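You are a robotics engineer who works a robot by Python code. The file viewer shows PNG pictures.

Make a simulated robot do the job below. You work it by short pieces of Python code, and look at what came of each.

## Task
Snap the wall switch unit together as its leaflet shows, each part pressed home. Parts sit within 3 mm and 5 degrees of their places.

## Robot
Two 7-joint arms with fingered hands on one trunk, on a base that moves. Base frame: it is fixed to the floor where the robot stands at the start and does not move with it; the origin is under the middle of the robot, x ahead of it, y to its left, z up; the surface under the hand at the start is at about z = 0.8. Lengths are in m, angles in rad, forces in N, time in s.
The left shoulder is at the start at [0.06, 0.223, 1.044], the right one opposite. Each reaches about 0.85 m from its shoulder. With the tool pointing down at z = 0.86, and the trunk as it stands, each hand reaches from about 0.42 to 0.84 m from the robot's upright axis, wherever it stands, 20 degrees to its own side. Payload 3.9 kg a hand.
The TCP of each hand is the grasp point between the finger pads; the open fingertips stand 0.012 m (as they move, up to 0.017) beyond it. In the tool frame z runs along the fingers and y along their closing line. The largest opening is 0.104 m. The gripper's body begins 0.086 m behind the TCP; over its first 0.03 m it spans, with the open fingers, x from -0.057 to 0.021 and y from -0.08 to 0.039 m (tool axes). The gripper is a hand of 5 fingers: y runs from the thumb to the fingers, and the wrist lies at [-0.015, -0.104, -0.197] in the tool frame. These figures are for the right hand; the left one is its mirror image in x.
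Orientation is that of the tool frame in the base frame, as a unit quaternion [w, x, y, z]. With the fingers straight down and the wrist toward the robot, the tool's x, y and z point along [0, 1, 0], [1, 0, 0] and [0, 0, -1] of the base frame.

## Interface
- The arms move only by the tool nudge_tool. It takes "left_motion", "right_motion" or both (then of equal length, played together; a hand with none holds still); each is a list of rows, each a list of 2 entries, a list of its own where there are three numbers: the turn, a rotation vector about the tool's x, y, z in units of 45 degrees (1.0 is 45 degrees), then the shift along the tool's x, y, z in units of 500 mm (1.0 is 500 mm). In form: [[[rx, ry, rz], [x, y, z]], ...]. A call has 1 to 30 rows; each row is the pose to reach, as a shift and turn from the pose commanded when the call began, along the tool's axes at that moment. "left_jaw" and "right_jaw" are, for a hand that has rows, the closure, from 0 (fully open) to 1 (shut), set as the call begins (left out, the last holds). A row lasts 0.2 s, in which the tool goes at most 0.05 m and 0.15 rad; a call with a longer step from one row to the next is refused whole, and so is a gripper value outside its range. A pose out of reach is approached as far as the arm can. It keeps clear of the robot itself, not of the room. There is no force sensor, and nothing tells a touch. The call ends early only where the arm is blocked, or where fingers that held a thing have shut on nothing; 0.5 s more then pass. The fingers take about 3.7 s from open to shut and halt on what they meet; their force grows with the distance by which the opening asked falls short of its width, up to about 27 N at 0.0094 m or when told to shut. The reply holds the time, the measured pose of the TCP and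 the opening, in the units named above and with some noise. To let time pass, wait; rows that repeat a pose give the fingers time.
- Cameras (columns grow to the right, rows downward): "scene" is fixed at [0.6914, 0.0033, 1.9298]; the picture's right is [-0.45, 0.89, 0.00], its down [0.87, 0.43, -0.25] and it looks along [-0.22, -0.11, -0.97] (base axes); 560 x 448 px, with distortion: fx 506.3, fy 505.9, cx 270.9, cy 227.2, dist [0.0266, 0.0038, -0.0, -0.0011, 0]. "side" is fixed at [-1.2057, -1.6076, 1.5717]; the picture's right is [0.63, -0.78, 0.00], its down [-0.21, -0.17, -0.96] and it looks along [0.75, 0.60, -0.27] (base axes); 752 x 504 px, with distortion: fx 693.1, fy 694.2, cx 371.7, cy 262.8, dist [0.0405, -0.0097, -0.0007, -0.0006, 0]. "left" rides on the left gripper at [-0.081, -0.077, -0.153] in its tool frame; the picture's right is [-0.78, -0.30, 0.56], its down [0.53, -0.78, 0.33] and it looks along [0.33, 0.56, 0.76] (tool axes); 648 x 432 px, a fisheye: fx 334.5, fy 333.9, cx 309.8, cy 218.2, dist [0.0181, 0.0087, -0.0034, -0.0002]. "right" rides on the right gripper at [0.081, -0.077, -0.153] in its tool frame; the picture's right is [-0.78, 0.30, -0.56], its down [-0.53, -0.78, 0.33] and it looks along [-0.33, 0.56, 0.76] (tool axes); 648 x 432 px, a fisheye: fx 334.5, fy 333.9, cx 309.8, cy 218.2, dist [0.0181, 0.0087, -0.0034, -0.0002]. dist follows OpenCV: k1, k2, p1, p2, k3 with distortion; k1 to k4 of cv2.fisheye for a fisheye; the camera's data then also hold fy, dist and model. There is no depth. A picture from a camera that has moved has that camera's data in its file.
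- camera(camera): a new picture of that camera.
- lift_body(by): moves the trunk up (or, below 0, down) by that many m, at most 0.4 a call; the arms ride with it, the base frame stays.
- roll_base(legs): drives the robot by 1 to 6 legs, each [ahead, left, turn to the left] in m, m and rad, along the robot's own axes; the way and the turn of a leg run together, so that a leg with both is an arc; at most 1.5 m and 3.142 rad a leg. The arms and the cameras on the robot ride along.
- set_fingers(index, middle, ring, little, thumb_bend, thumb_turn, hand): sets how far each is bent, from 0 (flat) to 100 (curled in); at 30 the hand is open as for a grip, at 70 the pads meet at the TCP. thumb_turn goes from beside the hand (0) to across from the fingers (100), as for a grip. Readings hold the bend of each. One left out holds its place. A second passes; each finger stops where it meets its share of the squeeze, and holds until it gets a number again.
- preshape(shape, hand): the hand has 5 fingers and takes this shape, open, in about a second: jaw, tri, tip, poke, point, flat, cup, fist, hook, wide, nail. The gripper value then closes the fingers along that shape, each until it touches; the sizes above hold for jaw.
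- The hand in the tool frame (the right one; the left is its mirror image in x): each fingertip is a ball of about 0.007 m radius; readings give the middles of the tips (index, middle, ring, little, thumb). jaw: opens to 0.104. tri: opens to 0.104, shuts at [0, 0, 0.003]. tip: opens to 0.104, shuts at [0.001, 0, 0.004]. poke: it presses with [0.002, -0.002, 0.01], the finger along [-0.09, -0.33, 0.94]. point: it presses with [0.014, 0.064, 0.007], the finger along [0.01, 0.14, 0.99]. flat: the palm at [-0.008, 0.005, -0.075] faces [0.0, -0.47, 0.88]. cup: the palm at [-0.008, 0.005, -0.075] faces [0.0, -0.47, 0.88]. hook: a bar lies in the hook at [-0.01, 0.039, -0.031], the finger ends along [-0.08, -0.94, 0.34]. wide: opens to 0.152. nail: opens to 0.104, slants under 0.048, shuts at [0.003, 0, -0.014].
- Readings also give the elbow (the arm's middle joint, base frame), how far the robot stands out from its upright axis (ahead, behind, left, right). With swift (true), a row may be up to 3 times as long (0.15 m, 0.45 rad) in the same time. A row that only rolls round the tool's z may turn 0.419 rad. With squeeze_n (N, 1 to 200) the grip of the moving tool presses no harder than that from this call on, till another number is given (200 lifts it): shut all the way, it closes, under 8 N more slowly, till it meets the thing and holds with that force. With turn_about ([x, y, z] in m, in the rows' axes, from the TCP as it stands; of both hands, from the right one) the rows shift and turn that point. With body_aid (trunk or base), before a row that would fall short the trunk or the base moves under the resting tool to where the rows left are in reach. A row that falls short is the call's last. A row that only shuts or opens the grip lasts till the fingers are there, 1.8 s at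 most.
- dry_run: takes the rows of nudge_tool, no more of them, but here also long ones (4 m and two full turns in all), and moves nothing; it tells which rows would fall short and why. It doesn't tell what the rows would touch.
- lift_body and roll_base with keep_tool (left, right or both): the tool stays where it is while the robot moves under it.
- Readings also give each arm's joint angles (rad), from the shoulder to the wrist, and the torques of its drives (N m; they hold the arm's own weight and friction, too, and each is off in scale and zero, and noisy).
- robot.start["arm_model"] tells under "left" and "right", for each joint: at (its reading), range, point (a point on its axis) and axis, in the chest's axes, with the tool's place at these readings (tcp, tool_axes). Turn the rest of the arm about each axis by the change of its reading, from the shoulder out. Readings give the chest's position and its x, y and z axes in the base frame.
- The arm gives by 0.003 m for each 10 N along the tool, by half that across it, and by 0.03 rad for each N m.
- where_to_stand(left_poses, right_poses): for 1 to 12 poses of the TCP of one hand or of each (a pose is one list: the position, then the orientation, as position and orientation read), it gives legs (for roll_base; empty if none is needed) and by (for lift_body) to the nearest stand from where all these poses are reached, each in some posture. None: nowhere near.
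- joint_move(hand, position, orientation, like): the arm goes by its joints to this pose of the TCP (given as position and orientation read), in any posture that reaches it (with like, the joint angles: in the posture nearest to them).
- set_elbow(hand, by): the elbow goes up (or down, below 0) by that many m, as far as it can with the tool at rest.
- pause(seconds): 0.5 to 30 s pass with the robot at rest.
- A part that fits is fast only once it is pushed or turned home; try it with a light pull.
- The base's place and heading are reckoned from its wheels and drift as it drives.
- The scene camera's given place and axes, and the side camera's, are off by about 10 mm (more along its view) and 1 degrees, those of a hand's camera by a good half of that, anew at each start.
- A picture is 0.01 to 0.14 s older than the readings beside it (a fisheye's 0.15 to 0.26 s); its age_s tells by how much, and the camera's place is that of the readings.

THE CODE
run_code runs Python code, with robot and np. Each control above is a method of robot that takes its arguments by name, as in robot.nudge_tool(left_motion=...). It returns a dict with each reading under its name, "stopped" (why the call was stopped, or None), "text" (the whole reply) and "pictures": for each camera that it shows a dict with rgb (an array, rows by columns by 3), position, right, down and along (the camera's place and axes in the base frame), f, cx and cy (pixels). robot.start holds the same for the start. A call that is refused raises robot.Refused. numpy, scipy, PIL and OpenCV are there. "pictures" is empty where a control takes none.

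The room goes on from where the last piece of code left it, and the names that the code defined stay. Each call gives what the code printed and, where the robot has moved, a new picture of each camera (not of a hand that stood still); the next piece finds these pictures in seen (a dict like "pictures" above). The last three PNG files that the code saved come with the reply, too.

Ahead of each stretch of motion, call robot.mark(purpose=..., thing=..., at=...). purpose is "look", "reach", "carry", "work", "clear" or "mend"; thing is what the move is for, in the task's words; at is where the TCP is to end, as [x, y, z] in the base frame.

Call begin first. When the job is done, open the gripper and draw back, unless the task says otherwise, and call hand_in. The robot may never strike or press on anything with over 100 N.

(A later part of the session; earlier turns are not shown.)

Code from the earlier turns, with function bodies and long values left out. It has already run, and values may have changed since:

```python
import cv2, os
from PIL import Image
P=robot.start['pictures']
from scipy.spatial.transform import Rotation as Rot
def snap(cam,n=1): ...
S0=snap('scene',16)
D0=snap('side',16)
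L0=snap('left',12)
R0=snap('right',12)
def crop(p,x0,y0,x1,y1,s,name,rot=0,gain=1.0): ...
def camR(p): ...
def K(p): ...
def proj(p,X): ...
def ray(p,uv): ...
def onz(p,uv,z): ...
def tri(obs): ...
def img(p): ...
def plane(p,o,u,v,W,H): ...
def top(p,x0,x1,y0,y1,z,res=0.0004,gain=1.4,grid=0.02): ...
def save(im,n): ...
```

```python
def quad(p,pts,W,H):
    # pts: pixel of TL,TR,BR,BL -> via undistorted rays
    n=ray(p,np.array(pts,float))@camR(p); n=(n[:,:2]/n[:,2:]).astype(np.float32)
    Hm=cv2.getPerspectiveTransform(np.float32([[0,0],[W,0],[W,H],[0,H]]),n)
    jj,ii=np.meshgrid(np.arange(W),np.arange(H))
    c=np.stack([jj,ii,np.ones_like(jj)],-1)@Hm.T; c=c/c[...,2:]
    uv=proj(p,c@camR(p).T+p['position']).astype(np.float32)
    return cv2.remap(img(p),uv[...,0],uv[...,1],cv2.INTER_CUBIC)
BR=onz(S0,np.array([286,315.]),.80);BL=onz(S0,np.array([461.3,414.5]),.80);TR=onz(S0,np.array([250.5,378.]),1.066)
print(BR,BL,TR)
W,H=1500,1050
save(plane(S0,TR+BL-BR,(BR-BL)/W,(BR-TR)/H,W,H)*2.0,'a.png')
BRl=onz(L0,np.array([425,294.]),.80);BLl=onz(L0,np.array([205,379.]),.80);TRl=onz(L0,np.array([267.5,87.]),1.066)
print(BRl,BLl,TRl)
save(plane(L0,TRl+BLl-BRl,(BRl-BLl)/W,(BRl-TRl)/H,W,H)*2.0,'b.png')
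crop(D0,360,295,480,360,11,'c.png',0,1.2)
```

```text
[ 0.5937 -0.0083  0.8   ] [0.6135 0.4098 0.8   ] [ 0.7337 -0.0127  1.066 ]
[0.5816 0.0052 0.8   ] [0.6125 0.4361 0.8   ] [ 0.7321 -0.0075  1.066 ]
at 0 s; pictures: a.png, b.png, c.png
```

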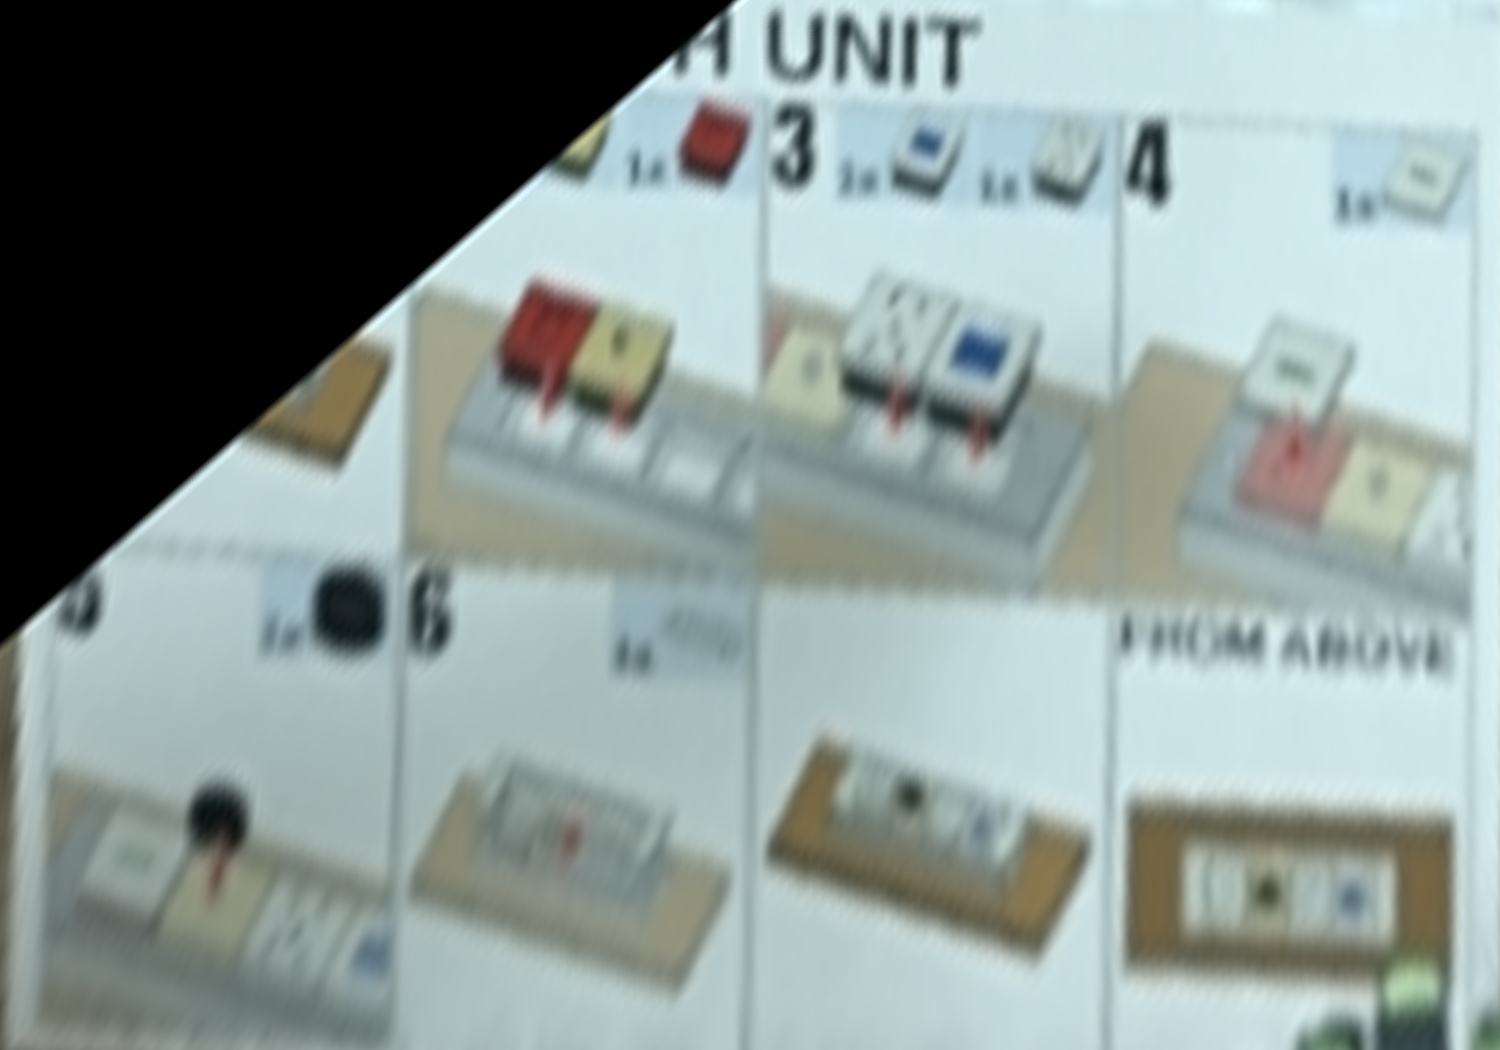

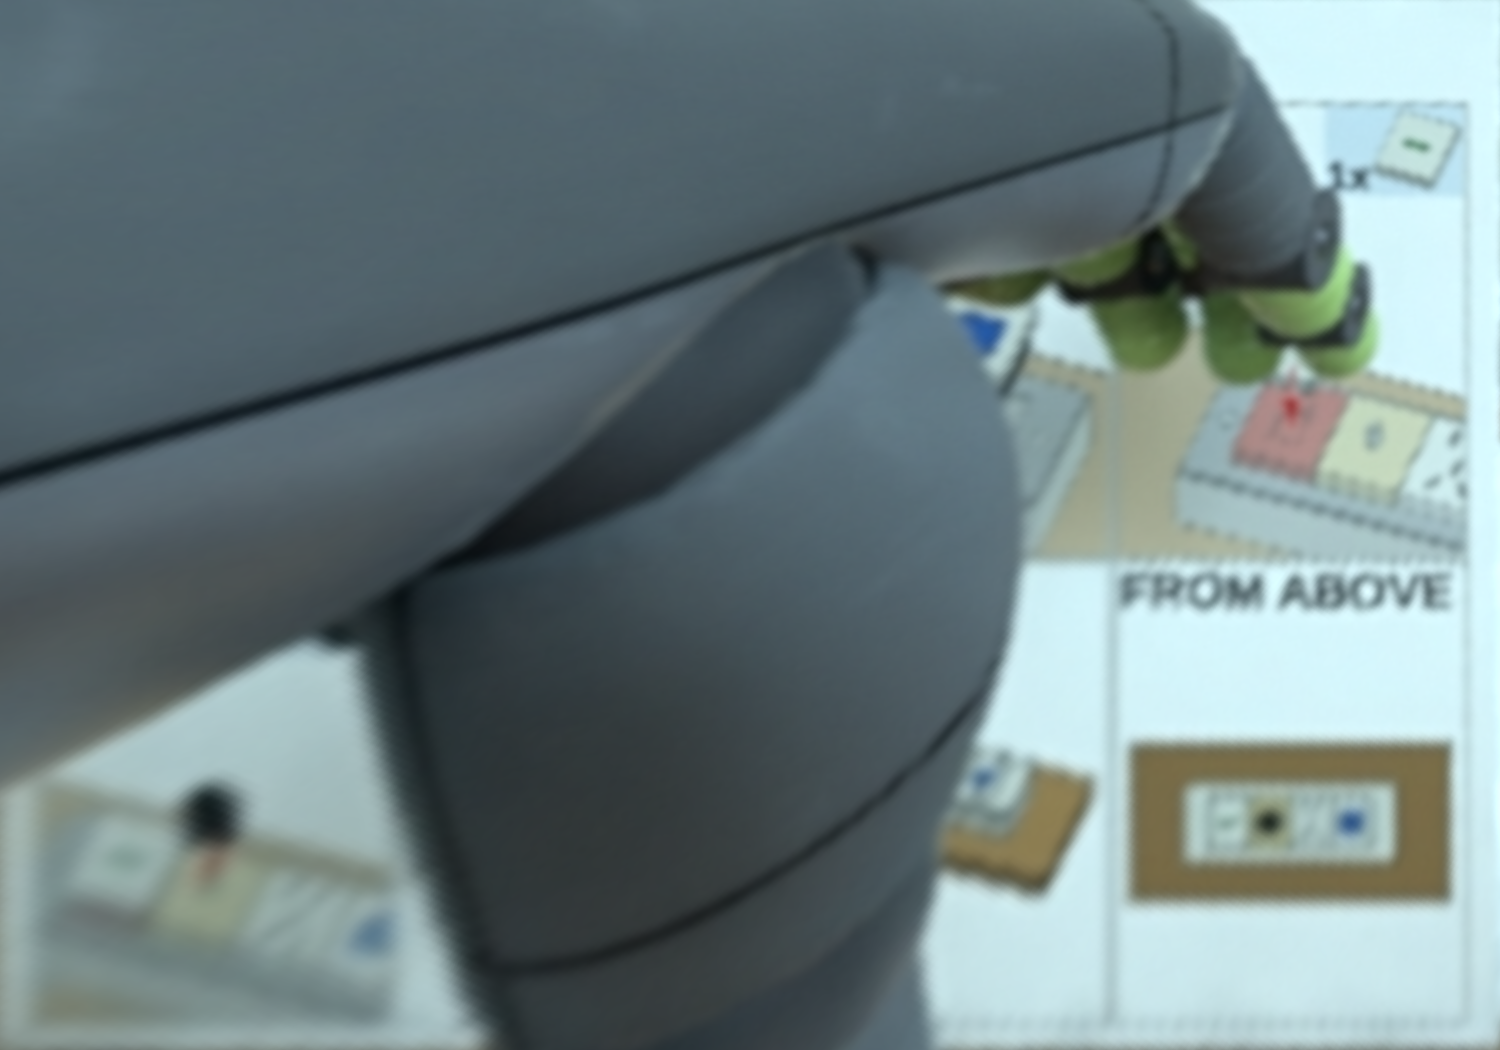

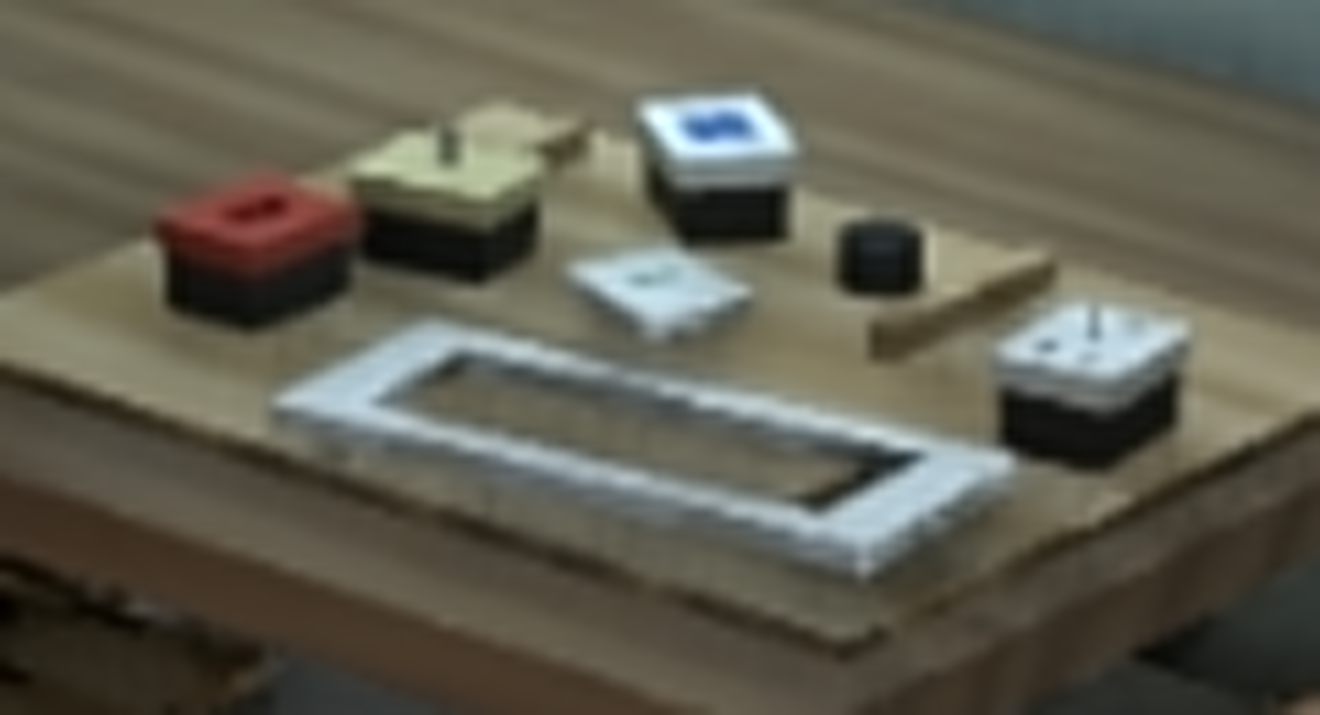

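```python
from scipy.optimize import least_squares
AM=robot.start['arm_model']
ST=dict(robot.start)
def q2R(q): return Rot.from_quat([q[1],q[2],q[3],q[0]]).as_matrix()
def R2q(R):
    q=Rot.from_matrix(R).as_quat(); return [q[3],q[0],q[1],q[2]]
RD=np.array([[0,1,0],[1,0,0],[0,0,-1.]]).T
def Rz(d): return Rot.from_euler('z',d,degrees=True).as_matrix()
def Ry(d): return Rot.from_euler('y',d,degrees=True).as_matrix()
def Rx(d): return Rot.from_euler('x',d,degrees=True).as_matrix()
def Rt(yaw): return Rz(yaw)@RD
def fk(h,q,st=None,pts=False):
    st=st or ST; m=AM[h]; R=np.eye(3); t=np.zeros(3); PP=[]
    for i in range(7):
        a=np.array(m['axis'][i]); p=np.array(m['point'][i]); PP.append(R@p+t)
        Ri=Rot.from_rotvec(a/np.linalg.norm(a)*(q[i]-m['at'][i])).as_matrix()
        t=t+R@(p-Ri@p); R=R@Ri
    C=np.array(st['chest axes']).T; c=np.array(st['chest position'])
    P=C@(R@np.array(m['tcp'])+t)+c; RR=C@R@np.array(m['tool_axes']).T
    if pts: return P,RR,[C@x+c for x in PP]
    return P,RR
print(fk('right',ST['right_joint angles'],pts=True))
def ik(h,P,R,q0,st=None):
    rg=np.array(AM[h]['range']); q0=np.clip(q0,rg[:,0]+.06,rg[:,1]-.06)
    def f(q):
        p,r=fk(h,q,st); return np.r_[(p-P)*10,Rot.from_matrix(r@R.T).as_rotvec()*2,(q-q0)*0.01]
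    s=least_squares(f,q0,bounds=(rg[:,0]+.05,rg[:,1]-.05))
    return s.x,np.linalg.norm(s.fun[:3])/10,np.linalg.norm(s.fun[3:6])/2
CMD={h:[np.array(ST[h+'_position']),q2R(ST[h+'_orientation'])] for h in ('left','right')}
def torows(h,poses):
    P0,Rc=CMD[h]
    return [[(Rot.from_matrix(Rc.T@R).as_rotvec()/(np.pi/4)).tolist(),(Rc.T@(np.array(P)-P0)/.5).tolist()] for P,R in poses]
T={'red':([.41,-.372,.83],-2),'yel':([.473,-.393,.83],97),'yel2':([.473,-.393,.83],-83),'blue':([.548,-.436,.83],48),'blue2':([.548,-.436,.83],-132),'sock':([.46,-.61,.83],-90),'sock180':([.46,-.61,.83],-179),'rock':([.467,-.472,.82],68),'rock2':([.467,-.472,.82],-112),'cover':([.37,-.53,.82],0),'p1':([.445,.17,.86],-5),'p4':([.435,.055,.86],-5),'p3':([.44,.09,.86],85),'p3b':([.44,.09,.86],175)}
for k,(P,y) in T.items():
    q,e,er=ik('right',np.array(P),Rt(y),np.array(ST['right_joint angles']))
    r=robot.dry_run(right_motion=torows('right',[(np.array(P)+[0,0,.08],Rt(y)),(P,Rt(y))]))
    print(k,q.round(2),round(e,4),round(er,3),fk('right',q,pts=True)[2][3].round(2),'|',r['text'])
```

```text
(array([ 0.4144, -0.415 ,  1.0153]), array([[-0.0003,  1.0001, -0.0018],
       [ 1.    ,  0.0004,  0.0002],
       [ 0.0002, -0.0018, -1.    ]]), [array([ 0.0595, -0.1533,  1.044 ]), array([ 0.0595, -0.2228,  1.044 ]), array([ 0.0465, -0.3162,  1.0715]), array([ 0.0346, -0.5348,  1.1428]), array([ 0.1269, -0.513 ,  1.1708]), array([ 0.3103, -0.4301,  1.2127]), array([ 0.3433, -0.43  ,  1.1687])])
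red [ 0.5   1.76 -0.5   2.3   1.07 -0.88  0.93] 0.0 0.0 [ 0.06 -0.55  1.1 ] | every row is in reach
right fingertips at the last pose, as now bent (base frame): [[0.468, -0.367, 0.828], [0.468, -0.384, 0.827], [0.468, -0.401, 0.831], [0.465, -0.416, 0.85], [0.351, -0.369, 0.829]]
yel [ 1.03  0.99 -0.46  1.34  1.76 -1.88 -1.41] 0.0 0.0 [ 0.21 -0.49  0.93] | every row is in reach
right fingertips at the last pose, as now bent (base frame): [[0.46, -0.335, 0.828], [0.476, -0.332, 0.827], [0.493, -0.33, 0.831], [0.508, -0.33, 0.85], [0.48, -0.45, 0.829]]
yel2 [ 1.7   1.09 -1.56  1.93  1.03 -1.96  2.2 ] 0.0 0.0 [ 0.23 -0.5   1.04] | every row is in reach
right fingertips at the last pose, as now bent (base frame): [[0.486, -0.448, 0.828], [0.469, -0.451, 0.827], [0.452, -0.454, 0.831], [0.437, -0.453, 0.85], [0.465, -0.333, 0.829]]
blue [ 1.02  1.05 -0.47  1.31  1.58 -1.44 -0.81] 0.0 0.0 [ 0.2  -0.5   0.94] | every row is in reach
right fingertips at the last pose, as now bent (base frame): [[0.582, -0.387, 0.828], [0.595, -0.398, 0.827], [0.608, -0.409, 0.831], [0.618, -0.421, 0.85], [0.508, -0.478, 0.829]]
blue2 [-1.07  2.52  0.8   1.08  1.76 -1.78  2.58] 0.0 0.0 [ 0.32 -0.4   1.12] | every row is in reach
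right fingertips at the last pose, as now bent (base frame): [[0.513, -0.482, 0.828], [0.5, -0.471, 0.827], [0.487, -0.46, 0.831], [0.477, -0.448, 0.85], [0.587, -0.391, 0.829]]
sock [ 0.88  1.23 -0.49  1.55  0.64 -1.83  1.55] 0.0 0.0 [ 0.15 -0.53  0.97] | every row is in reach
right fingertips at the last pose, as now bent (base frame): [[0.466, -0.667, 0.828], [0.449, -0.668, 0.827], [0.432, -0.668, 0.831], [0.417, -0.666, 0.85], [0.46, -0.55, 0.829]]
sock180 [ 1.9   0.75 -2.5   0.39  2.06 -1.96  2.59] 0.0001 0.001 [ 0.31 -0.44  1.07] | every row is in reach
right fingertips at the last pose, as now bent (base frame): [[0.402, -0.616, 0.828], [0.401, -0.599, 0.827], [0.4, -0.582, 0.831], [0.402, -0.567, 0.85], [0.519, -0.607, 0.829]]
rock [ 0.8   1.18 -0.31  1.33  1.79 -1.61 -1.2 ] 0.0 0.0 [ 0.15 -0.52  0.95] | every row is in reach
right fingertips at the last pose, as now bent (base frame): [[0.483, -0.414, 0.818], [0.499, -0.42, 0.817], [0.515, -0.426, 0.821], [0.528, -0.434, 0.84], [0.445, -0.525, 0.819]]
rock2 [ 1.83  1.1  -1.77  1.65  1.2  -1.96  2.44] 0.0 0.0 [ 0.22 -0.51  1.05] | every row is in reach
right fingertips at the last pose, as now bent (base frame): [[0.451, -0.527, 0.818], [0.434, -0.521, 0.817], [0.419, -0.515, 0.821], [0.405, -0.507, 0.84], [0.489, -0.416, 0.819]]
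cover [ 0.76  2.03 -1.03  1.97  1.81 -0.43 -0.01] 0.0 0.0 [-0.   -0.52  1.16] | every row is in reach
right fingertips at the last pose, as now bent (base frame): [[0.428, -0.523, 0.818], [0.429, -0.54, 0.817], [0.429, -0.557, 0.821], [0.427, -0.572, 0.84], [0.311, -0.529, 0.819]]
p1 [-1.1   2.52  1.3   2.23  0.96 -0.88  1.89] 0.1509 0.574 [ 0.33 -0.4   1.12] | right hand would fall short: row 1, 2 (row 1: joint 2 at its end (1 is at the shoulder); short by 0.248 m and 0.035 rad; another posture of the arm reaches the last pose; with body_aid the robot looks for a place from which the rows are in reach)
right fingertips at the last pose, as now bent (base frame): [[0.502, 0.172, 0.858], [0.502, 0.155, 0.857], [0.5, 0.138, 0.861], [0.497, 0.124, 0.88], [0.385, 0.176, 0.859]]
p4 [-1.1   2.52  1.32  2.27  1.02 -1.13  1.85] 0.0755 0.355 [ 0.33 -0.4   1.12] | right hand would fall short: row 1, 2 (row 1: joint 2 at its end (1 is at the shoulder); short by 0.133 m and 0.017 rad; another posture of the arm reaches the last pose; with body_aid the robot looks for a place from which the rows are in reach)
right fingertips at the last pose, as now bent (base frame): [[0.492, 0.057, 0.858], [0.492, 0.04, 0.857], [0.49, 0.023, 0.861], [0.487, 0.009, 0.88], [0.375, 0.061, 0.859]]
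p3 [-1.1   2.52  1.24  2.04  1.78 -0.46 -0.14] 0.0669 0.227 [ 0.33 -0.4   1.12] | right hand would fall short: row 1, 2 (row 1: joint 1, 2 at its end (1 is at the shoulder); short by 0.083 m and 0.244 rad; another posture of the arm reaches the last pose; with body_aid the robot looks for a place from which the rows are in reach)
right fingertips at the last pose, as now bent (base frame): [[0.438, 0.15, 0.858], [0.455, 0.149, 0.857], [0.472, 0.148, 0.861], [0.487, 0.144, 0.88], [0.434, 0.033, 0.859]]
p3b [-1.1   2.52  1.29  1.92  2.38 -1.01 -1.97] 0.1176 0.574 [ 0.33 -0.4   1.12] | right hand would fall short: row 1, 2 (row 1: joint 1, 2 at its end (1 is at the shoulder); short by 0.152 m and 0.908 rad; the last pose is in reach with the trunk moved by -0.15 m; with body_aid the robot looks for a place from which the rows are in reach)
right fingertips at the last pose, as now bent (base frame): [[0.381, 0.09, 0.858], [0.381, 0.107, 0.857], [0.382, 0.124, 0.861], [0.386, 0.139, 0.88], [0.498, 0.086, 0.859]]
at 0 s; pictures: scene, side
```

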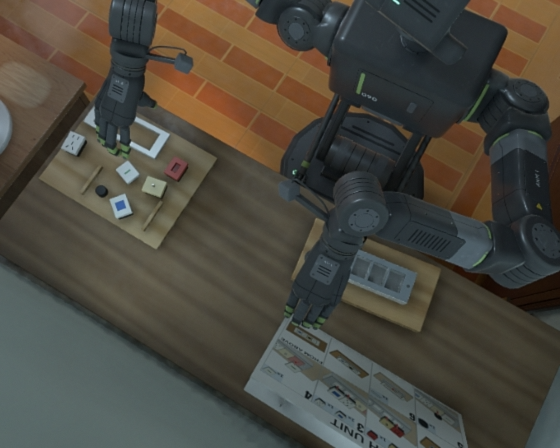

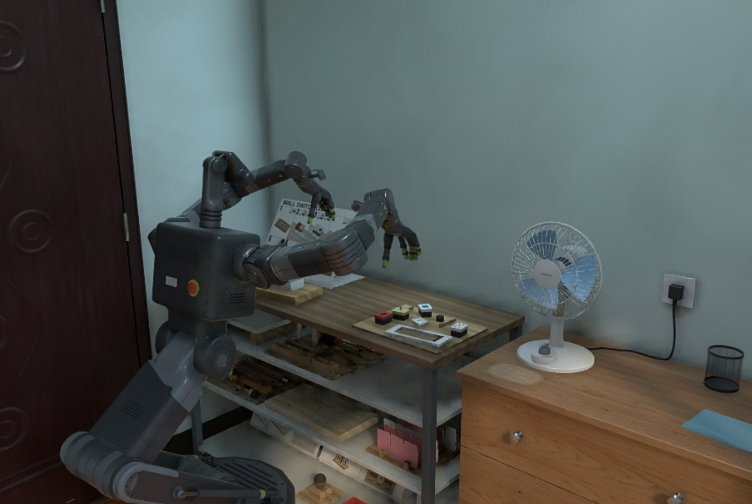

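```python
def un(v): v=np.array(v,float); return v/np.linalg.norm(v,axis=-1,keepdims=True)
def rv(a,t): return Rot.from_rotvec(np.multiply.outer(t,a)).as_matrix()
def sp1(a,p,q):
    pp=p-(p@a)[...,None]*a; qq=q-(q@a)[...,None]*a
    return np.arctan2(np.cross(pp,qq)@a,(pp*qq).sum(-1))
def dec3(a1,a2,a3,R,sg):
    q=R@a3; c=a1@a2
    al=(c*(a2@a3)-q@a1)/(c*c-1); be=(c*(q@a1)-a2@a3)/(c*c-1)
    n=np.cross(a1,a2); g=np.sqrt(np.maximum(1-al**2-be**2-2*al*be*c,0)/(n@n))*sg
    z=al[:,None]*a1+be[:,None]*a2+g[:,None]*n
    t2=sp1(a2,np.broadcast_to(a3,z.shape),z); t1=sp1(a1,z,q)
    R3=np.swapaxes(rv(a1,t1)@rv(a2,t2),1,2)@R
    return np.stack([t1,t2,sp1(a3,np.broadcast_to(a2,z.shape),R3@a2)],1)
from scipy.optimize import brentq
def ikall(h,P,R,C=None,c=None,N=72):
    m=AM[h]; A=un(m['axis']); Pt=np.array(m['point']); at=np.array(m['at']); rg=np.array(m['range'])
    if C is None: C=np.array(ST['chest axes']).T; c=np.array(ST['chest position'])
    Rr=C.T@R@np.array(m['tool_axes']); W=C.T@(P-c)+Rr@(Pt[5]-m['tcp']); S=Pt[1]; d=np.linalg.norm(W-S)
    tt=np.linspace(0.3,rg[3,1],60)-at[3]; dd=np.linalg.norm(rv(A[3],tt)@(Pt[5]-Pt[3])+Pt[3]-S,axis=1)
    if d>dd[0] or d<dd[-1]: return None
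    t4=np.interp(-d,-dd,tt); R4=rv(A[3],t4); w0=un(R4@(Pt[5]-Pt[3])+Pt[3]-S); w=un(W-S)
    R0_=rv(un(np.cross(w0,w)),np.arccos(np.clip(w0@w,-1,1)))
    Rs=rv(w,np.linspace(0,2*np.pi,N,endpoint=False))@R0_
    E=(Rs@(Pt[3]-S)+S)@C.T+c
    out=[]
    Rw=np.swapaxes(Rs@R4,1,2)@Rr
    aa=[dec3(A[0],A[1],A[2],Rs,s) for s in(1,-1)]; bb=[dec3(A[4],A[5],A[6],Rw,s) for s in (1,-1)]
    for a in aa:
        for b in bb:
            q=np.c_[a,np.full(N,t4),b]+at; mid=rg.mean(1); q=(q-mid+np.pi)%(2*np.pi)-np.pi+mid
            out.append(np.c_[q,np.minimum(q-rg[:,0],rg[:,1]-q).min(1),E])
    return np.vstack(out)
def best(h,P,R,C=None,c=None,fam=True):
    o=ikall(h,np.array(P),R,C,c)
    if o is None: return np.r_[np.zeros(7),-1,0,0,0]
    if fam and h=='right': o=o[(o[:,5]<0)&(o[:,0]>0.2)&(o[:,10]>.95)]
    return o[o[:,7].argmax()]
T2={k:T[k] for k in ['red','yel','blue','sock','rock','cover','p1','p4','p3']}
for k,(P,y) in T2.items(): print(k,best('right',P,Rt(y)).round(2))
res=[]
C0=np.array(ST['chest axes']).T;c0=np.array(ST['chest position'])
for bx in (0,-.04,-.08,-.12):
  for by in (0,.05,.1,.15):
    for hd in (-10,0,10,20):
      for dz in (0,.1,.2):
        C=Rz(hd)@C0; c=Rz(hd)@c0+[bx,by,dz]
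        mm=[best('right',P,Rt(y),C,c)[7] for P,y in T2.values()]
        res.append([bx,by,hd,dz,min(mm)]+mm)
res=np.array(res)
for dz in (0,.1,.2):
    r=res[res[:,3]==dz]; print(r[np.argsort(-r[:,4])[:8]].round(2))
print(res[(res[:,0]==0)&(res[:,1]==0)&(res[:,2]==0)].round(2))
print(onz(S0,np.array([[559,370],[520,447.],[500,297],[240,148],[0,255],[300,440]]),.8))
```

```text
red [ 2.47 -0.18  2.32  2.3  -1.07 -0.97 -2.21  0.21  0.31 -0.18  1.25]
yel [ 1.9   1.18 -1.85  1.34  2.31 -1.46 -1.62  0.54  0.2  -0.52  1.06]
blue [ 1.58  1.23 -1.39  1.31  1.99 -1.13 -0.88  0.87  0.19 -0.53  1.03]
sock [ 2.09  1.35 -2.04  1.55  1.01 -1.57  1.79  0.44  0.15 -0.54  1.07]
rock [ 1.55  1.38 -1.42  1.33  2.17 -1.33 -1.32  0.67  0.14 -0.54  1.03]
cover [ 2.16  0.17  1.93  1.97 -1.23 -1.38 -2.21  0.55  0.36 -0.3   1.17]
p1 [ 1.8  -0.2  -1.58  1.55  1.   -1.72  1.8   0.2   0.38 -0.14  1.06]
p4 [ 2.09  0.1  -1.83  1.96  1.2  -1.48  2.    0.5   0.37 -0.24  1.15]
p3 [ 1.77  0.33 -1.56  1.73  1.65 -0.95 -0.1   0.73  0.38 -0.31  1.05]
[[-0.12  0.   20.    0.    0.42  0.43  0.42  0.77  0.81  0.58  0.71  0.6   0.58  0.91]
 [-0.12  0.   10.    0.    0.4   0.5   0.4   0.71  0.66  0.58  0.72  0.41  0.61  0.85]
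 [-0.08  0.05 10.    0.    0.38  0.48  0.38  0.72  0.76  0.51  0.68  0.53  0.52  0.84]
 [-0.08  0.   10.    0.    0.37  0.37  0.46  0.8   0.59  0.63  0.66  0.42  0.6   0.91]
 [-0.04  0.05 10.    0.    0.36  0.36  0.42  0.77  0.7   0.57  0.69  0.52  0.39  0.68]
 [-0.04  0.05  0.    0.    0.36  0.44  0.42  0.75  0.57  0.55  0.78  0.36  0.54  0.84]
 [-0.08  0.05  0.    0.    0.33  0.57  0.33  0.49  0.63  0.49  0.89  0.35  0.66  0.78]
 [-0.08  0.05 20.    0.    0.33  0.43  0.33  0.74  0.92  0.52  0.67  0.56  0.36  0.67]]
[[-0.12  0.   20.    0.1   0.5   0.5   0.53  0.78  0.82  0.66  0.59  0.6   0.58  0.95]
 [-0.08  0.05 10.    0.1   0.47  0.55  0.47  0.64  0.77  0.61  0.73  0.54  0.56  0.88]
 [-0.04  0.05 10.    0.1   0.43  0.43  0.53  0.86  0.75  0.65  0.63  0.5   0.43  0.71]
 [-0.08  0.   10.    0.1   0.41  0.44  0.58  0.89  0.66  0.7   0.71  0.41  0.59  0.89]
 [-0.08  0.05 20.    0.1   0.4   0.5   0.49  0.78  0.91  0.55  0.57  0.57  0.4   0.71]
 [-0.12  0.   10.    0.1   0.4   0.57  0.49  0.59  0.71  0.66  0.81  0.4   0.65  0.84]
 [-0.08  0.   20.    0.1   0.38  0.38  0.58  0.91  0.8   0.41  0.56  0.58  0.52  0.78]
 [-0.12  0.05 20.    0.1   0.38  0.61  0.4   0.4   0.91  0.38  0.6   0.59  0.53  0.87]]
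[[-0.04  0.05 10.    0.2   0.51  0.61  0.58  0.67  0.94  0.61  0.62  0.51  0.56  0.85]
 [ 0.    0.05 10.    0.2   0.47  0.51  0.66  0.92  0.94  0.73  0.56  0.47  0.47  0.7 ]
 [-0.08  0.   20.    0.2   0.46  0.56  0.64  0.8   0.93  0.76  0.46  0.57  0.57  0.92]
 [-0.12  0.   20.    0.2   0.44  0.67  0.54  0.44  0.92  0.47  0.69  0.59  0.64  1.05]
 [-0.08  0.   10.    0.2   0.39  0.62  0.62  0.65  0.87  0.68  0.91  0.39  0.63  0.84]
 [ 0.    0.   10.    0.2   0.38  0.41  0.72  1.02  0.87  0.69  0.5   0.38  0.49  0.79]
 [-0.04  0.05 20.    0.2   0.37  0.57  0.6   0.78  1.03  0.37  0.52  0.54  0.44  0.69]
 [ 0.    0.1  10.    0.2   0.37  0.64  0.54  0.61  0.98  0.44  0.52  0.5   0.37  0.64]]
[[0.   0.   0.   0.   0.2  0.21 0.54 0.87 0.44 0.67 0.55 0.2  0.5  0.73]
 [0.   0.   0.   0.1  0.2  0.29 0.63 0.96 0.63 0.75 0.63 0.2  0.48 0.72]
 [0.   0.   0.   0.2  0.2  0.47 0.7  1.   0.8  0.83 0.64 0.2  0.49 0.69]]
[[ 0.4362  0.5619  0.8   ]
 [ 0.6179  0.5386  0.8   ]
 [ 0.3455  0.398   0.8   ]
 [ 0.287  -0.2818  0.8   ]
 [ 0.7602 -0.6441  0.8   ]
 [ 0.8099  0.1301  0.8   ]]
at 0 s; pictures: none, as the robot has not moved
```

```python
crop(D0,0,300,330,504,4,'a.png',0,2.2)
crop(S0,400,200,560,448,4,'b.png',0,2.2)
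def dry(h,seq):
    r=robot.dry_run(**{h+'_motion':torows(h,[(np.array(P),Rt(y) if np.isscalar(y) else y) for P,y in seq])}); return r['text'].split('\n')[0]
up=lambda k,d=.08:(np.array(T[k][0])+[0,0,d],T[k][1])
print(dry('right',[up('yel'),T['yel'],up('yel'),up('p1'),T['p1'],up('p1'),up('red'),T['red'],up('red'),up('p1'),T['p1']]))
print(dry('right',[up('red'),T['red'],up('red'),([.6,-.2,.92],0),up('p1'),T['p1']]))
print(dry('right',[up('yel'),T['yel'],up('yel'),([.6,-.2,.92],50),up('p1'),T['p1'],up('p1'),up('sock'),T['sock'],up('sock'),up('p3'),T['p3']]))
```

```text
right hand would fall short: row 4, 5, 6, 7, 10, 11 (row 4: joint 2 at its end (1 is at the shoulder); short by 0.192 m and 0.611 rad; another posture of the arm reaches the last pose; with body_aid the robot looks for a place from which the rows are in reach)
every row is in reach
right hand would fall short: row 5, 6, 7, 8, 11, 12 (row 5: joint 1, 2 at its end (1 is at the shoulder); short by 0.232 m and 0.559 rad; another posture of the arm reaches the last pose; with body_aid the robot looks for a place from which the rows are in reach)
at 0 s; pictures: scene, side, a.png, b.png
```

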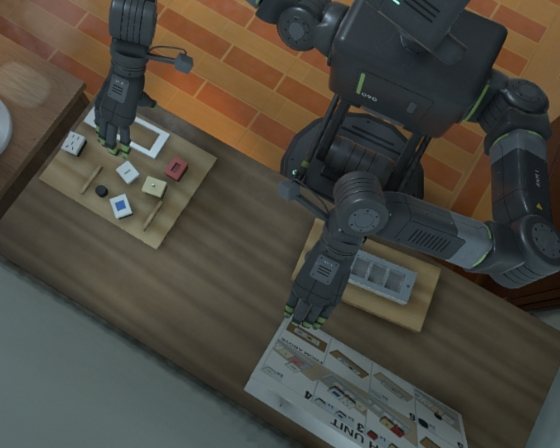

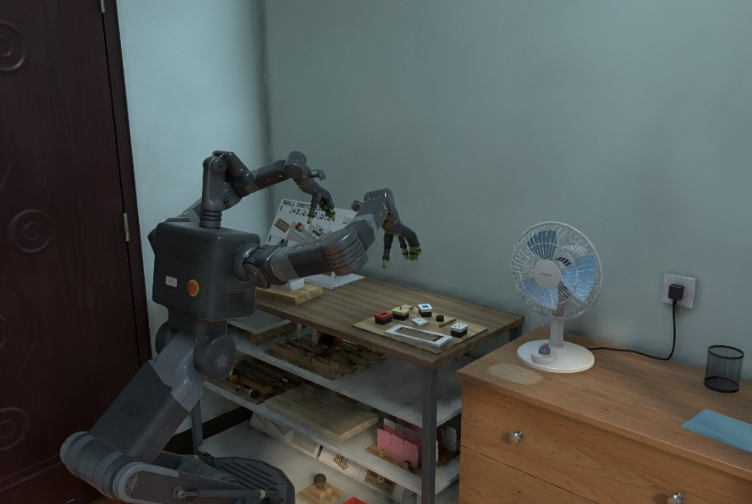

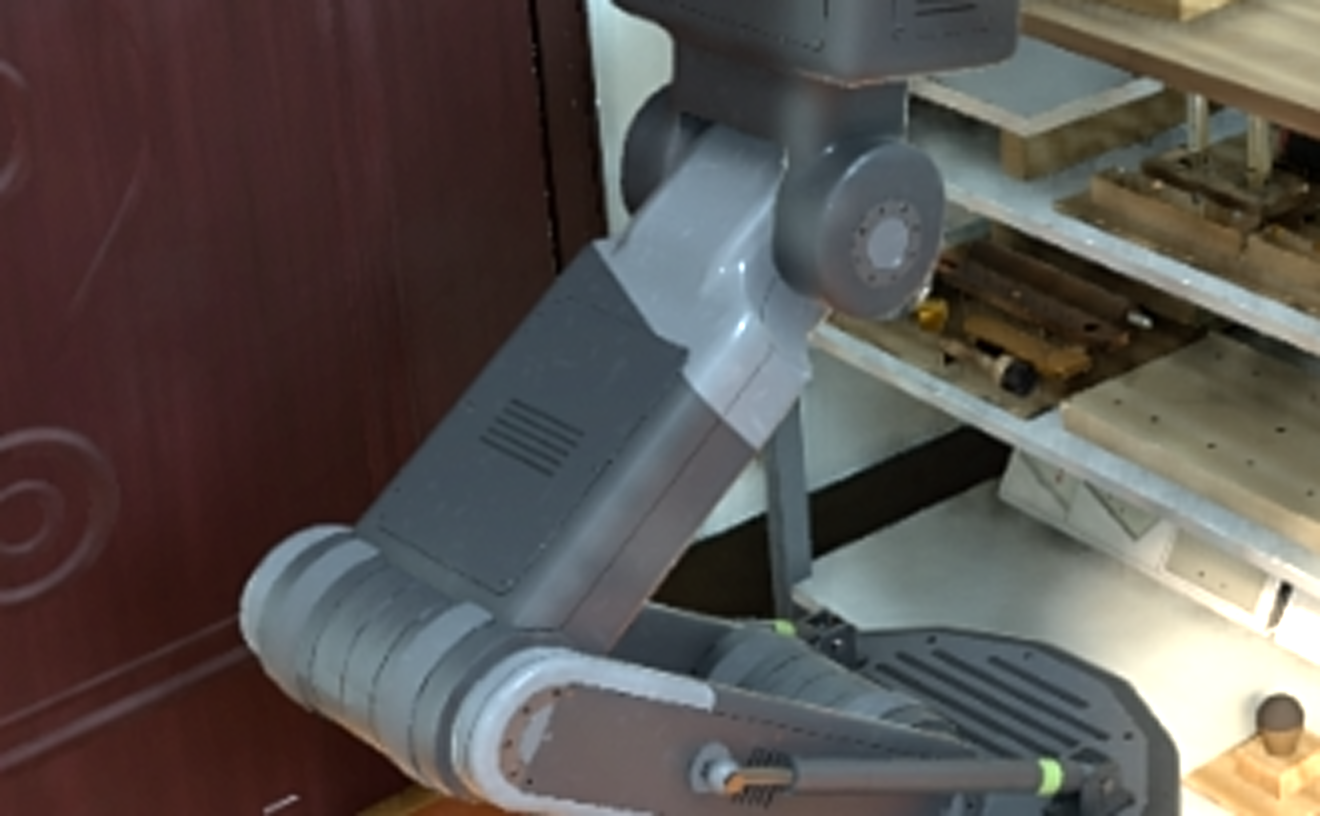

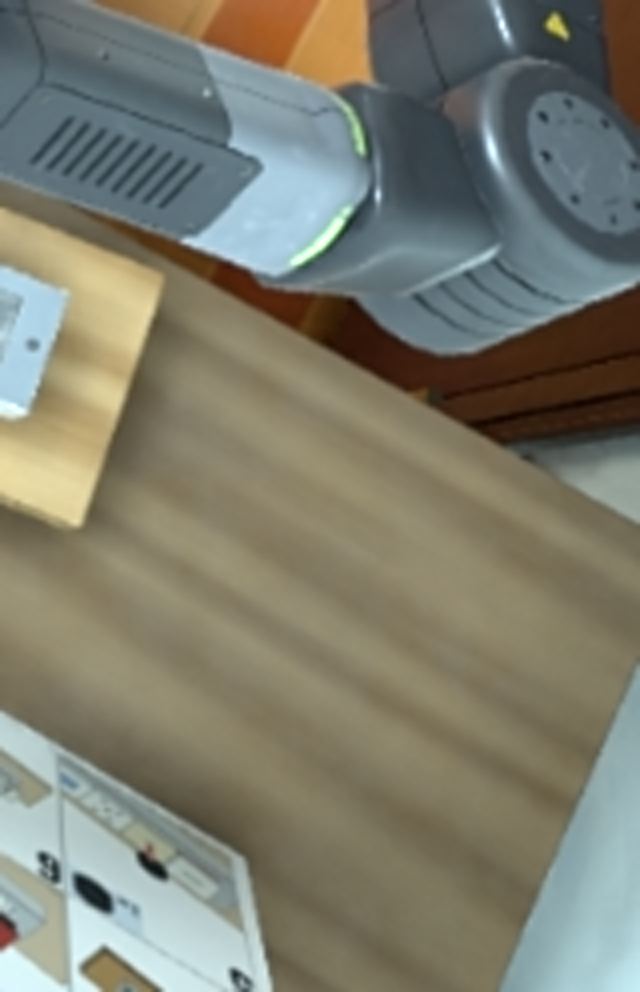

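```python
print(onz(S0,np.array([481,281.]),0),onz(D0,np.array([100,502.]),0))
bx,by,hd,dz=-.05,.05,0,.10
C1=Rz(hd)@C0; c1=Rz(hd)@c0+[bx,by,dz]
for k,(P,y) in T2.items():
    o=ikall('right',np.array(P),Rt(y),C1,c1); o=o[(o[:,5]<0)&(o[:,0]>0.0)&(o[:,1]<1.3)&(o[:,10]>.95)&(o[:,10]<1.14)]
    print(k,o[o[:,7].argmax()].round(2))
def handcam(h,P,R):
    s=-1 if h=='left' else 1
    p={k:v for k,v in (L0 if h=='left' else R0).items() if k not in('rgb','f32')}
    ax=np.array([[-.78,.30*s,-.56*s],[-.53*s,-.78,.33],[-.33*s,.56,.76]])
    p['position']=P+R@np.array([.081*s,-.077,-.153]); p['right'],p['down'],p['along']=[R@a for a in ax]
    return p
hp=np.array([[-.006,.06,.003],[.043,.057,-.019],[0,-.06,0],[0,.04,-.08],[.045,.03,-.09],[0,-.04,-.1],[.015,-.05,-.15],[.015,-.104,-.197],[-.081,-.077,-.153]])
hr=np.array([.01,.01,.01,.02,.02,.025,.04,.05,.025])
occ=[];ocr=[]
for zz in (.85,.9,.95):
    for P,y in (([.445,.17,zz],-5),([.44,.09,zz],85)):
        occ.append(np.array(P)+(hp*[-1,1,1])@Rt(y).T); ocr.append(hr)
occ=np.vstack(occ);ocr=np.hstack(ocr)
fc=np.array([[.41,.2,.85],[.48,.2,.85],[.40,.02,.85],[.47,.02,.85],[.445,.17,.9]])
rng=np.random.default_rng(0); out=[]
for i in range(60000):
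    P=rng.uniform([.3,.25,.88],[.62,.45,1.1]); yaw,pit,rol=rng.uniform([-100,-50,-50],[0,20,50])
    R=Rz(yaw)@Ry(pit)@Rx(rol)@RD
    X=P+hp@R.T
    if (X[:,1]+hr).max()>.51 or (X[:,2]-hr).min()<.86: continue
    if ((X[:,0]-.6-(X[:,2]-.8)*.53)*.88+hr).max()>-.04: continue
    cl=(np.linalg.norm(X[:,None]-occ,axis=2)-hr[:,None]-ocr).min()
    if cl<.05: continue
    p=handcam('left',P,R); uv=proj(p,fc)
    if uv[:,0].min()<350 or uv[:,0].max()>600 or uv[:,1].min()<40 or uv[:,1].max()>400: continue
    o=ikall('left',P,R,C1,c1)
    if o is None: continue
    o=o[(o[:,9]<.44)&(o[:,5]>0)&(o[:,1]<1.4)&(o[:,10]>.92)]
    if not len(o): continue
    b=o[o[:,7].argmax()]
    if b[7]<.15: continue
    d=p['position']-[.44,.11,.85]
    out.append(np.r_[P,yaw,pit,rol,cl,np.linalg.norm(d),np.degrees(np.arcsin(un(d)[2])),p['position'],b[7:]])
out=np.array(out);print(len(out))
print(out[np.argsort(out[:,7]*100+out[:,8])[:15]].round(2))
```

```text
[0.0753 0.5923 0.    ] [-0.0701  0.6121  0.    ]
red [ 0.08  1.26 -0.06  1.97  0.91 -0.97  0.54  0.54  0.02 -0.48  1.04]
yel [ 1.59  0.93 -1.75  0.77  2.34 -1.52 -1.97  0.49  0.22 -0.42  1.11]
blue [ 1.33  0.93 -1.1   0.7   1.93 -1.21 -1.26  0.66  0.21 -0.42  1.07]
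sock [ 1.66  1.15 -1.85  1.08  1.03 -1.26  1.72  0.71  0.16 -0.46  1.12]
rock [ 1.36  1.07 -1.34  0.72  2.19 -1.39 -1.69  0.62  0.17 -0.45  1.08]
cover [ 1.72  0.24  1.95  1.59 -0.91 -1.43 -2.01  0.58  0.32 -0.27  1.13]
p1 [ 1.49 -0.04 -1.58  1.54  0.67 -1.63  1.65  0.36  0.33 -0.14  1.06]
p4 [ 1.71  0.28 -1.81  1.9   0.81 -1.48  1.82  0.52  0.33 -0.25  1.13]
p3 [ 1.57  0.41 -1.6   1.58  1.65 -0.87 -0.4   0.81  0.31 -0.29  1.09]
850
[[  0.54   0.28   0.91 -56.09 -37.31   0.77   0.05   0.29  27.94   0.38   0.36   0.99   0.19   0.33   0.25   1.2 ]
 [  0.49   0.3    0.92 -53.8  -28.97   0.03   0.06   0.32  30.71   0.34   0.36   1.01   0.22   0.32   0.24   1.24]
 [  0.59   0.26   0.92 -93.06 -27.19   2.63   0.06   0.34  30.08   0.51   0.4    1.02   0.41   0.3    0.41   1.08]
 [  0.44   0.32   0.94 -36.33 -35.57  -1.76   0.05   0.34  30.59   0.27   0.35   1.03   0.16   0.31   0.27   1.28]
 [  0.49   0.31   0.9  -49.42 -17.96  -3.35   0.06   0.32  33.95   0.35   0.36   1.03   0.21   0.32   0.24   1.25]
 [  0.56   0.25   0.95 -77.97 -38.97 -14.2    0.05   0.35  31.74   0.48   0.41   1.03   0.43   0.27   0.44   1.04]
 [  0.5    0.3    0.91 -70.79 -15.94  -1.6    0.05   0.34  33.63   0.38   0.39   1.04   0.29   0.2    0.43   0.93]
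 [  0.47   0.29   0.95 -43.18 -34.17  -6.66   0.06   0.33  35.11   0.32   0.35   1.04   0.17   0.32   0.23   1.25]
 [  0.52   0.27   0.89 -38.34 -14.24 -29.86   0.06   0.3   37.98   0.43   0.35   1.04   0.29   0.19   0.44   0.92]
 [  0.44   0.3    0.92 -19.34 -25.19 -22.51   0.05   0.32  36.86   0.3    0.33   1.04   0.19   0.32   0.22   1.25]
 [  0.48   0.31   0.94 -51.68 -19.76   3.08   0.05   0.34  37.58   0.34   0.35   1.05   0.21   0.3    0.23   1.29]
 [  0.5    0.3    0.88 -52.75   1.41 -28.46   0.07   0.33  39.23   0.45   0.36   1.06   0.3    0.33   0.25   1.19]
 [  0.54   0.3    0.98 -94.99 -13.21  25.38   0.06   0.37  35.14   0.41   0.41   1.06   0.25   0.23   0.43   0.96]
 [  0.52   0.27   0.9  -48.52 -10.68 -24.95   0.05   0.32  40.8    0.44   0.35   1.06   0.39   0.22   0.43   0.94]
 [  0.39   0.33   0.88 -14.89   2.52 -27.38   0.05   0.34  38.78   0.32   0.34   1.06   0.22   0.31   0.23   1.26]]
at 0 s; pictures: none, as the robot has not moved
```

```python
def upd(r,sync=()):
    global ST
    ST.update({k:v for k,v in r.items() if k not in('pictures',)})
    for h in sync: CMD[h]=[np.array(ST[h+'_position']),q2R(ST[h+'_orientation'])]
    return r
def show(hs=('right',)):
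    print('t',ST['t'],'stopped',ST['stopped'])
    for h in hs:
        P=np.array(ST[h+'_position']);R=q2R(ST[h+'_orientation'])
        print(h,P,'err mm',((P-CMD[h][0])*1000).round(1),'rot err deg',np.degrees(Rot.from_matrix(R@CMD[h][1].T).as_rotvec()).round(2),'w',ST[h+'_width'],'\n q',ST[h+'_joint angles'],'elbow',ST[h+'_elbow'],'\n tq',ST[h+'_joint torques'],'bend',ST[h+'_bend'],'\n tips',ST[h+'_fingertips'])
R0['st']=dict(ST);L0['st']=dict(ST)
robot.mark(purpose='reach',thing='red switch module',at=[.41,-.372,.83])
r=upd(robot.lift_body(by=.1,keep_tool='both'),('left','right'))
print(r['text'])
```

```text
t: 2.3
left_position: [0.5516, 0.0139, 1.0653]
left_orientation: [-0.001, 0.707, 0.707, 0.0]
left_width: 0.1037
left_shape: jaw
left_bend: [30.0, 30.0, 30.0, 30.0, 30.0, 97.0]
left_fingertips: [[-0.0058, 0.0573, 0.003], [0.0115, 0.0588, 0.0051], [0.0283, 0.0604, -0.0005], [0.0436, 0.0568, -0.0186], [-0.0001, -0.0593, 0.0021]]
left_joint angles: [1.787, 0.319, -1.443, 1.559, -2.026, 1.534, -1.923]
left_joint torques: [18.84, -0.92, 6.07, -2.28, -0.7, -0.25, -0.01]
left_elbow: [0.3367, 0.3061, 1.2047]
right_position: [0.417, -0.4175, 1.013]
right_orientation: [-0.002, 0.708, 0.707, -0.001]
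right_width: 0.1035
right_shape: jaw
right_bend: [30.0, 30.0, 30.0, 30.0, 30.0, 97.0]
right_fingertips: [[0.0062, 0.0576, 0.0031], [-0.0112, 0.0597, 0.0045], [-0.0276, 0.0587, -0.0005], [-0.0432, 0.0571, -0.0197], [0.0001, -0.0586, 0.0019]]
right_joint angles: [0.358, 1.702, -0.19, 2.063, 1.419, -1.042, 0.545]
right_joint torques: [7.06, 17.53, 6.69, -1.17, -0.19, 0.51, 0.01]
right_elbow: [0.0315, -0.5502, 1.1942]
trunk travel left (down, up): [-0.269, 0.122]
robot x, y, heading: [0.0016, 0.0029, 0.002]
stands out: [0.629, 0.384, 0.37, 0.62]
chest position: [-0.0139, -0.002, 1.1549]
chest axes: [[0.9985, 0.0001, -0.0555], [0.0, 1.0, 0.0018], [0.0555, -0.0018, 0.9985]]
at 2 s; pictures: scene, side
```

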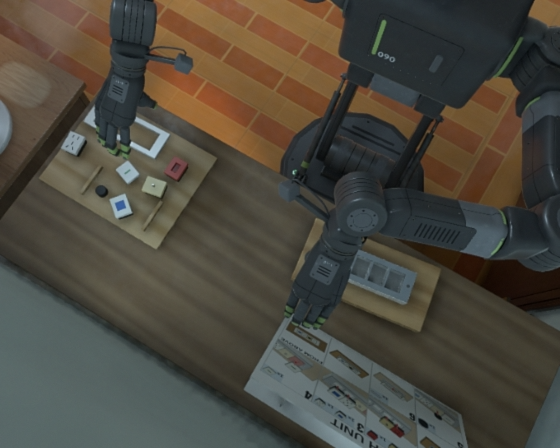

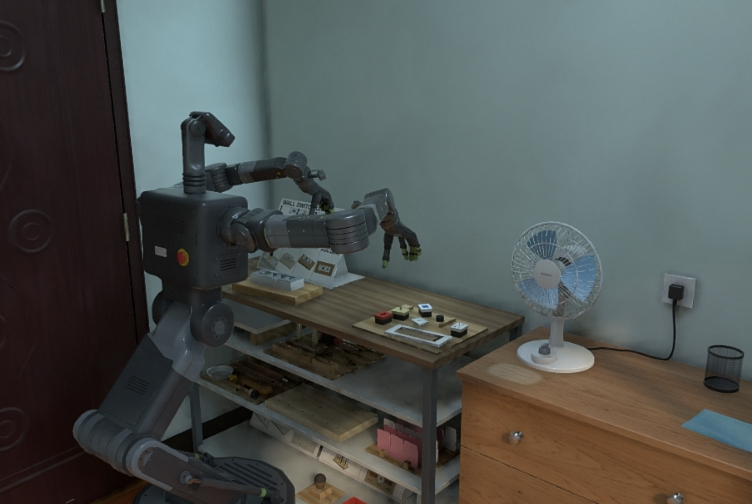

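```python
D1=snap('side',12)
crop(D1,220,240,370,320,9,'a.png',0,1.4)
print(dry('right',[up('red'),T['red'],up('red'),up('p1'),T['p1'],up('p1'),up('yel'),T['yel'],up('yel'),up('p1'),T['p1']]))
print(dry('right',[up('red'),T['red'],up('red'),up('p1'),T['p1'],up('p1'),up('sock'),T['sock'],up('sock'),up('p3'),T['p3'],up('p3'),up('blue'),T['blue']]))
print(dry('right',[up('red'),T['red'],up('red'),up('p1'),T['p1'],up('p1'),up('cover'),T['cover'],up('cover'),up('p4'),T['p4']]))
out=[]
for i in range(60000):
    P=rng.uniform([.4,.22,.88],[.62,.4,1.05]); yaw,pit,rol=rng.uniform([-100,-50,-40],[-20,10,40])
    R=Rz(yaw)@Ry(pit)@Rx(rol)@RD
    X=P+hp@R.T
    if (X[:,1]+hr).max()>.51 or (X[:,2]-hr).min()<.86: continue
    if ((X[:,0]-.6-(X[:,2]-.8)*.53)*.88+hr).max()>-.04: continue
    cl=(np.linalg.norm(X[:,None]-occ,axis=2)-hr[:,None]-ocr).min()
    if cl<.06: continue
    p=handcam('left',P,R); uv=proj(p,fc)
    if uv[:,0].min()<370 or uv[:,0].max()>590 or uv[:,1].min()<40 or uv[:,1].max()>400: continue
    o=ikall('left',P,R)
    if o is None: continue
    ym=o[:,9].max()
    o=o[(o[:,9]<.46)&(o[:,5]>0)&(o[:,1]<1.4)&(o[:,10]>.92)]
    if not len(o): continue
    b=o[o[:,7].argmax()]
    if b[7]<.3: continue
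    d=p['position']-[.44,.11,.85]
    out.append(np.r_[P,yaw,pit,rol,cl,np.linalg.norm(d),np.degrees(np.arcsin(un(d)[2])),p['position'],b[7:],ym,uv[4]])
out=np.array(out);print(len(out))
np.set_printoptions(linewidth=200)
print(out[np.argsort(out[:,7]*100+out[:,8])[:15]].round(2))
```

```text
every row is in reach
right hand would fall short: row 11, 12 (row 11: the arm would meet the other arm; short by 0.045 m and 0.0 rad; another posture of the arm reaches the last pose; with body_aid the robot looks for a place from which the rows are in reach)
every row is in reach
701
[[  0.49   0.31   0.93 -56.78 -35.59  12.24   0.06   0.31  26.72   0.32   0.36   0.99   0.73   0.07   0.45   0.92   0.54 462.31 133.28]
 [  0.52   0.29   0.94 -62.56 -37.64  12.49   0.06   0.31  28.07   0.35   0.37   0.99   0.88   0.11   0.44   0.93   0.53 488.52 142.8 ]
 [  0.56   0.28   0.92 -75.65 -24.95   9.05   0.07   0.31  31.02   0.43   0.38   1.01   0.76   0.21   0.46   1.01   0.49 479.77  88.96]
 [  0.56   0.27   0.9  -72.48 -22.42  -1.94   0.06   0.31  32.11   0.45   0.38   1.02   0.75   0.23   0.46   1.05   0.47 473.12 104.32]
 [  0.58   0.27   0.94 -96.31 -29.96  12.81   0.06   0.35  28.81   0.48   0.41   1.02   0.58   0.28   0.43   1.14   0.43 468.32 115.25]
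 [  0.54   0.28   0.9  -60.5  -23.01  -4.53   0.06   0.3   33.72   0.41   0.36   1.02   0.76   0.18   0.46   0.99   0.5  478.21 123.8 ]
 [  0.54   0.27   0.93 -55.47 -34.48  -8.47   0.06   0.31  33.85   0.4    0.36   1.02   0.83   0.17   0.45   0.97   0.51 509.27 192.44]
 [  0.58   0.28   0.93 -82.95 -24.27   9.81   0.08   0.34  31.31   0.46   0.4    1.03   0.76   0.24   0.46   1.08   0.46 484.75  84.75]
 [  0.44   0.34   0.91 -33.79 -20.97   0.55   0.06   0.32  32.83   0.29   0.34   1.03   0.31   0.34   0.21   1.25   0.55 455.93  93.97]
 [  0.59   0.26   0.95 -92.77 -23.98  19.73   0.06   0.32  33.07   0.46   0.38   1.03   0.78   0.24   0.46   1.08   0.47 487.84  88.81]
 [  0.57   0.27   0.92 -73.   -22.87  -2.72   0.07   0.32  33.81   0.46   0.38   1.03   0.75   0.24   0.46   1.06   0.47 487.22 118.66]
 [  0.56   0.25   0.93 -49.31 -35.32 -24.92   0.08   0.32  34.92   0.45   0.37   1.03   0.85   0.21   0.46   1.02   0.48 533.04 249.58]
 [  0.47   0.31   0.91 -57.68 -16.14  -1.23   0.06   0.34  34.26   0.34   0.37   1.04   0.59   0.13   0.46   0.95   0.54 398.97 114.38]
 [  0.55   0.29   0.94 -82.65 -21.8   10.54   0.06   0.35  33.74   0.43   0.4    1.04   0.61   0.21   0.46   1.02   0.49 456.92 110.51]
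 [  0.57   0.29   0.93 -76.7  -17.19   0.64   0.07   0.34  35.38   0.46   0.39   1.05   0.68   0.24   0.46   1.08   0.47 469.53  97.66]]
at 2 s; pictures: scene, side, a.png
```

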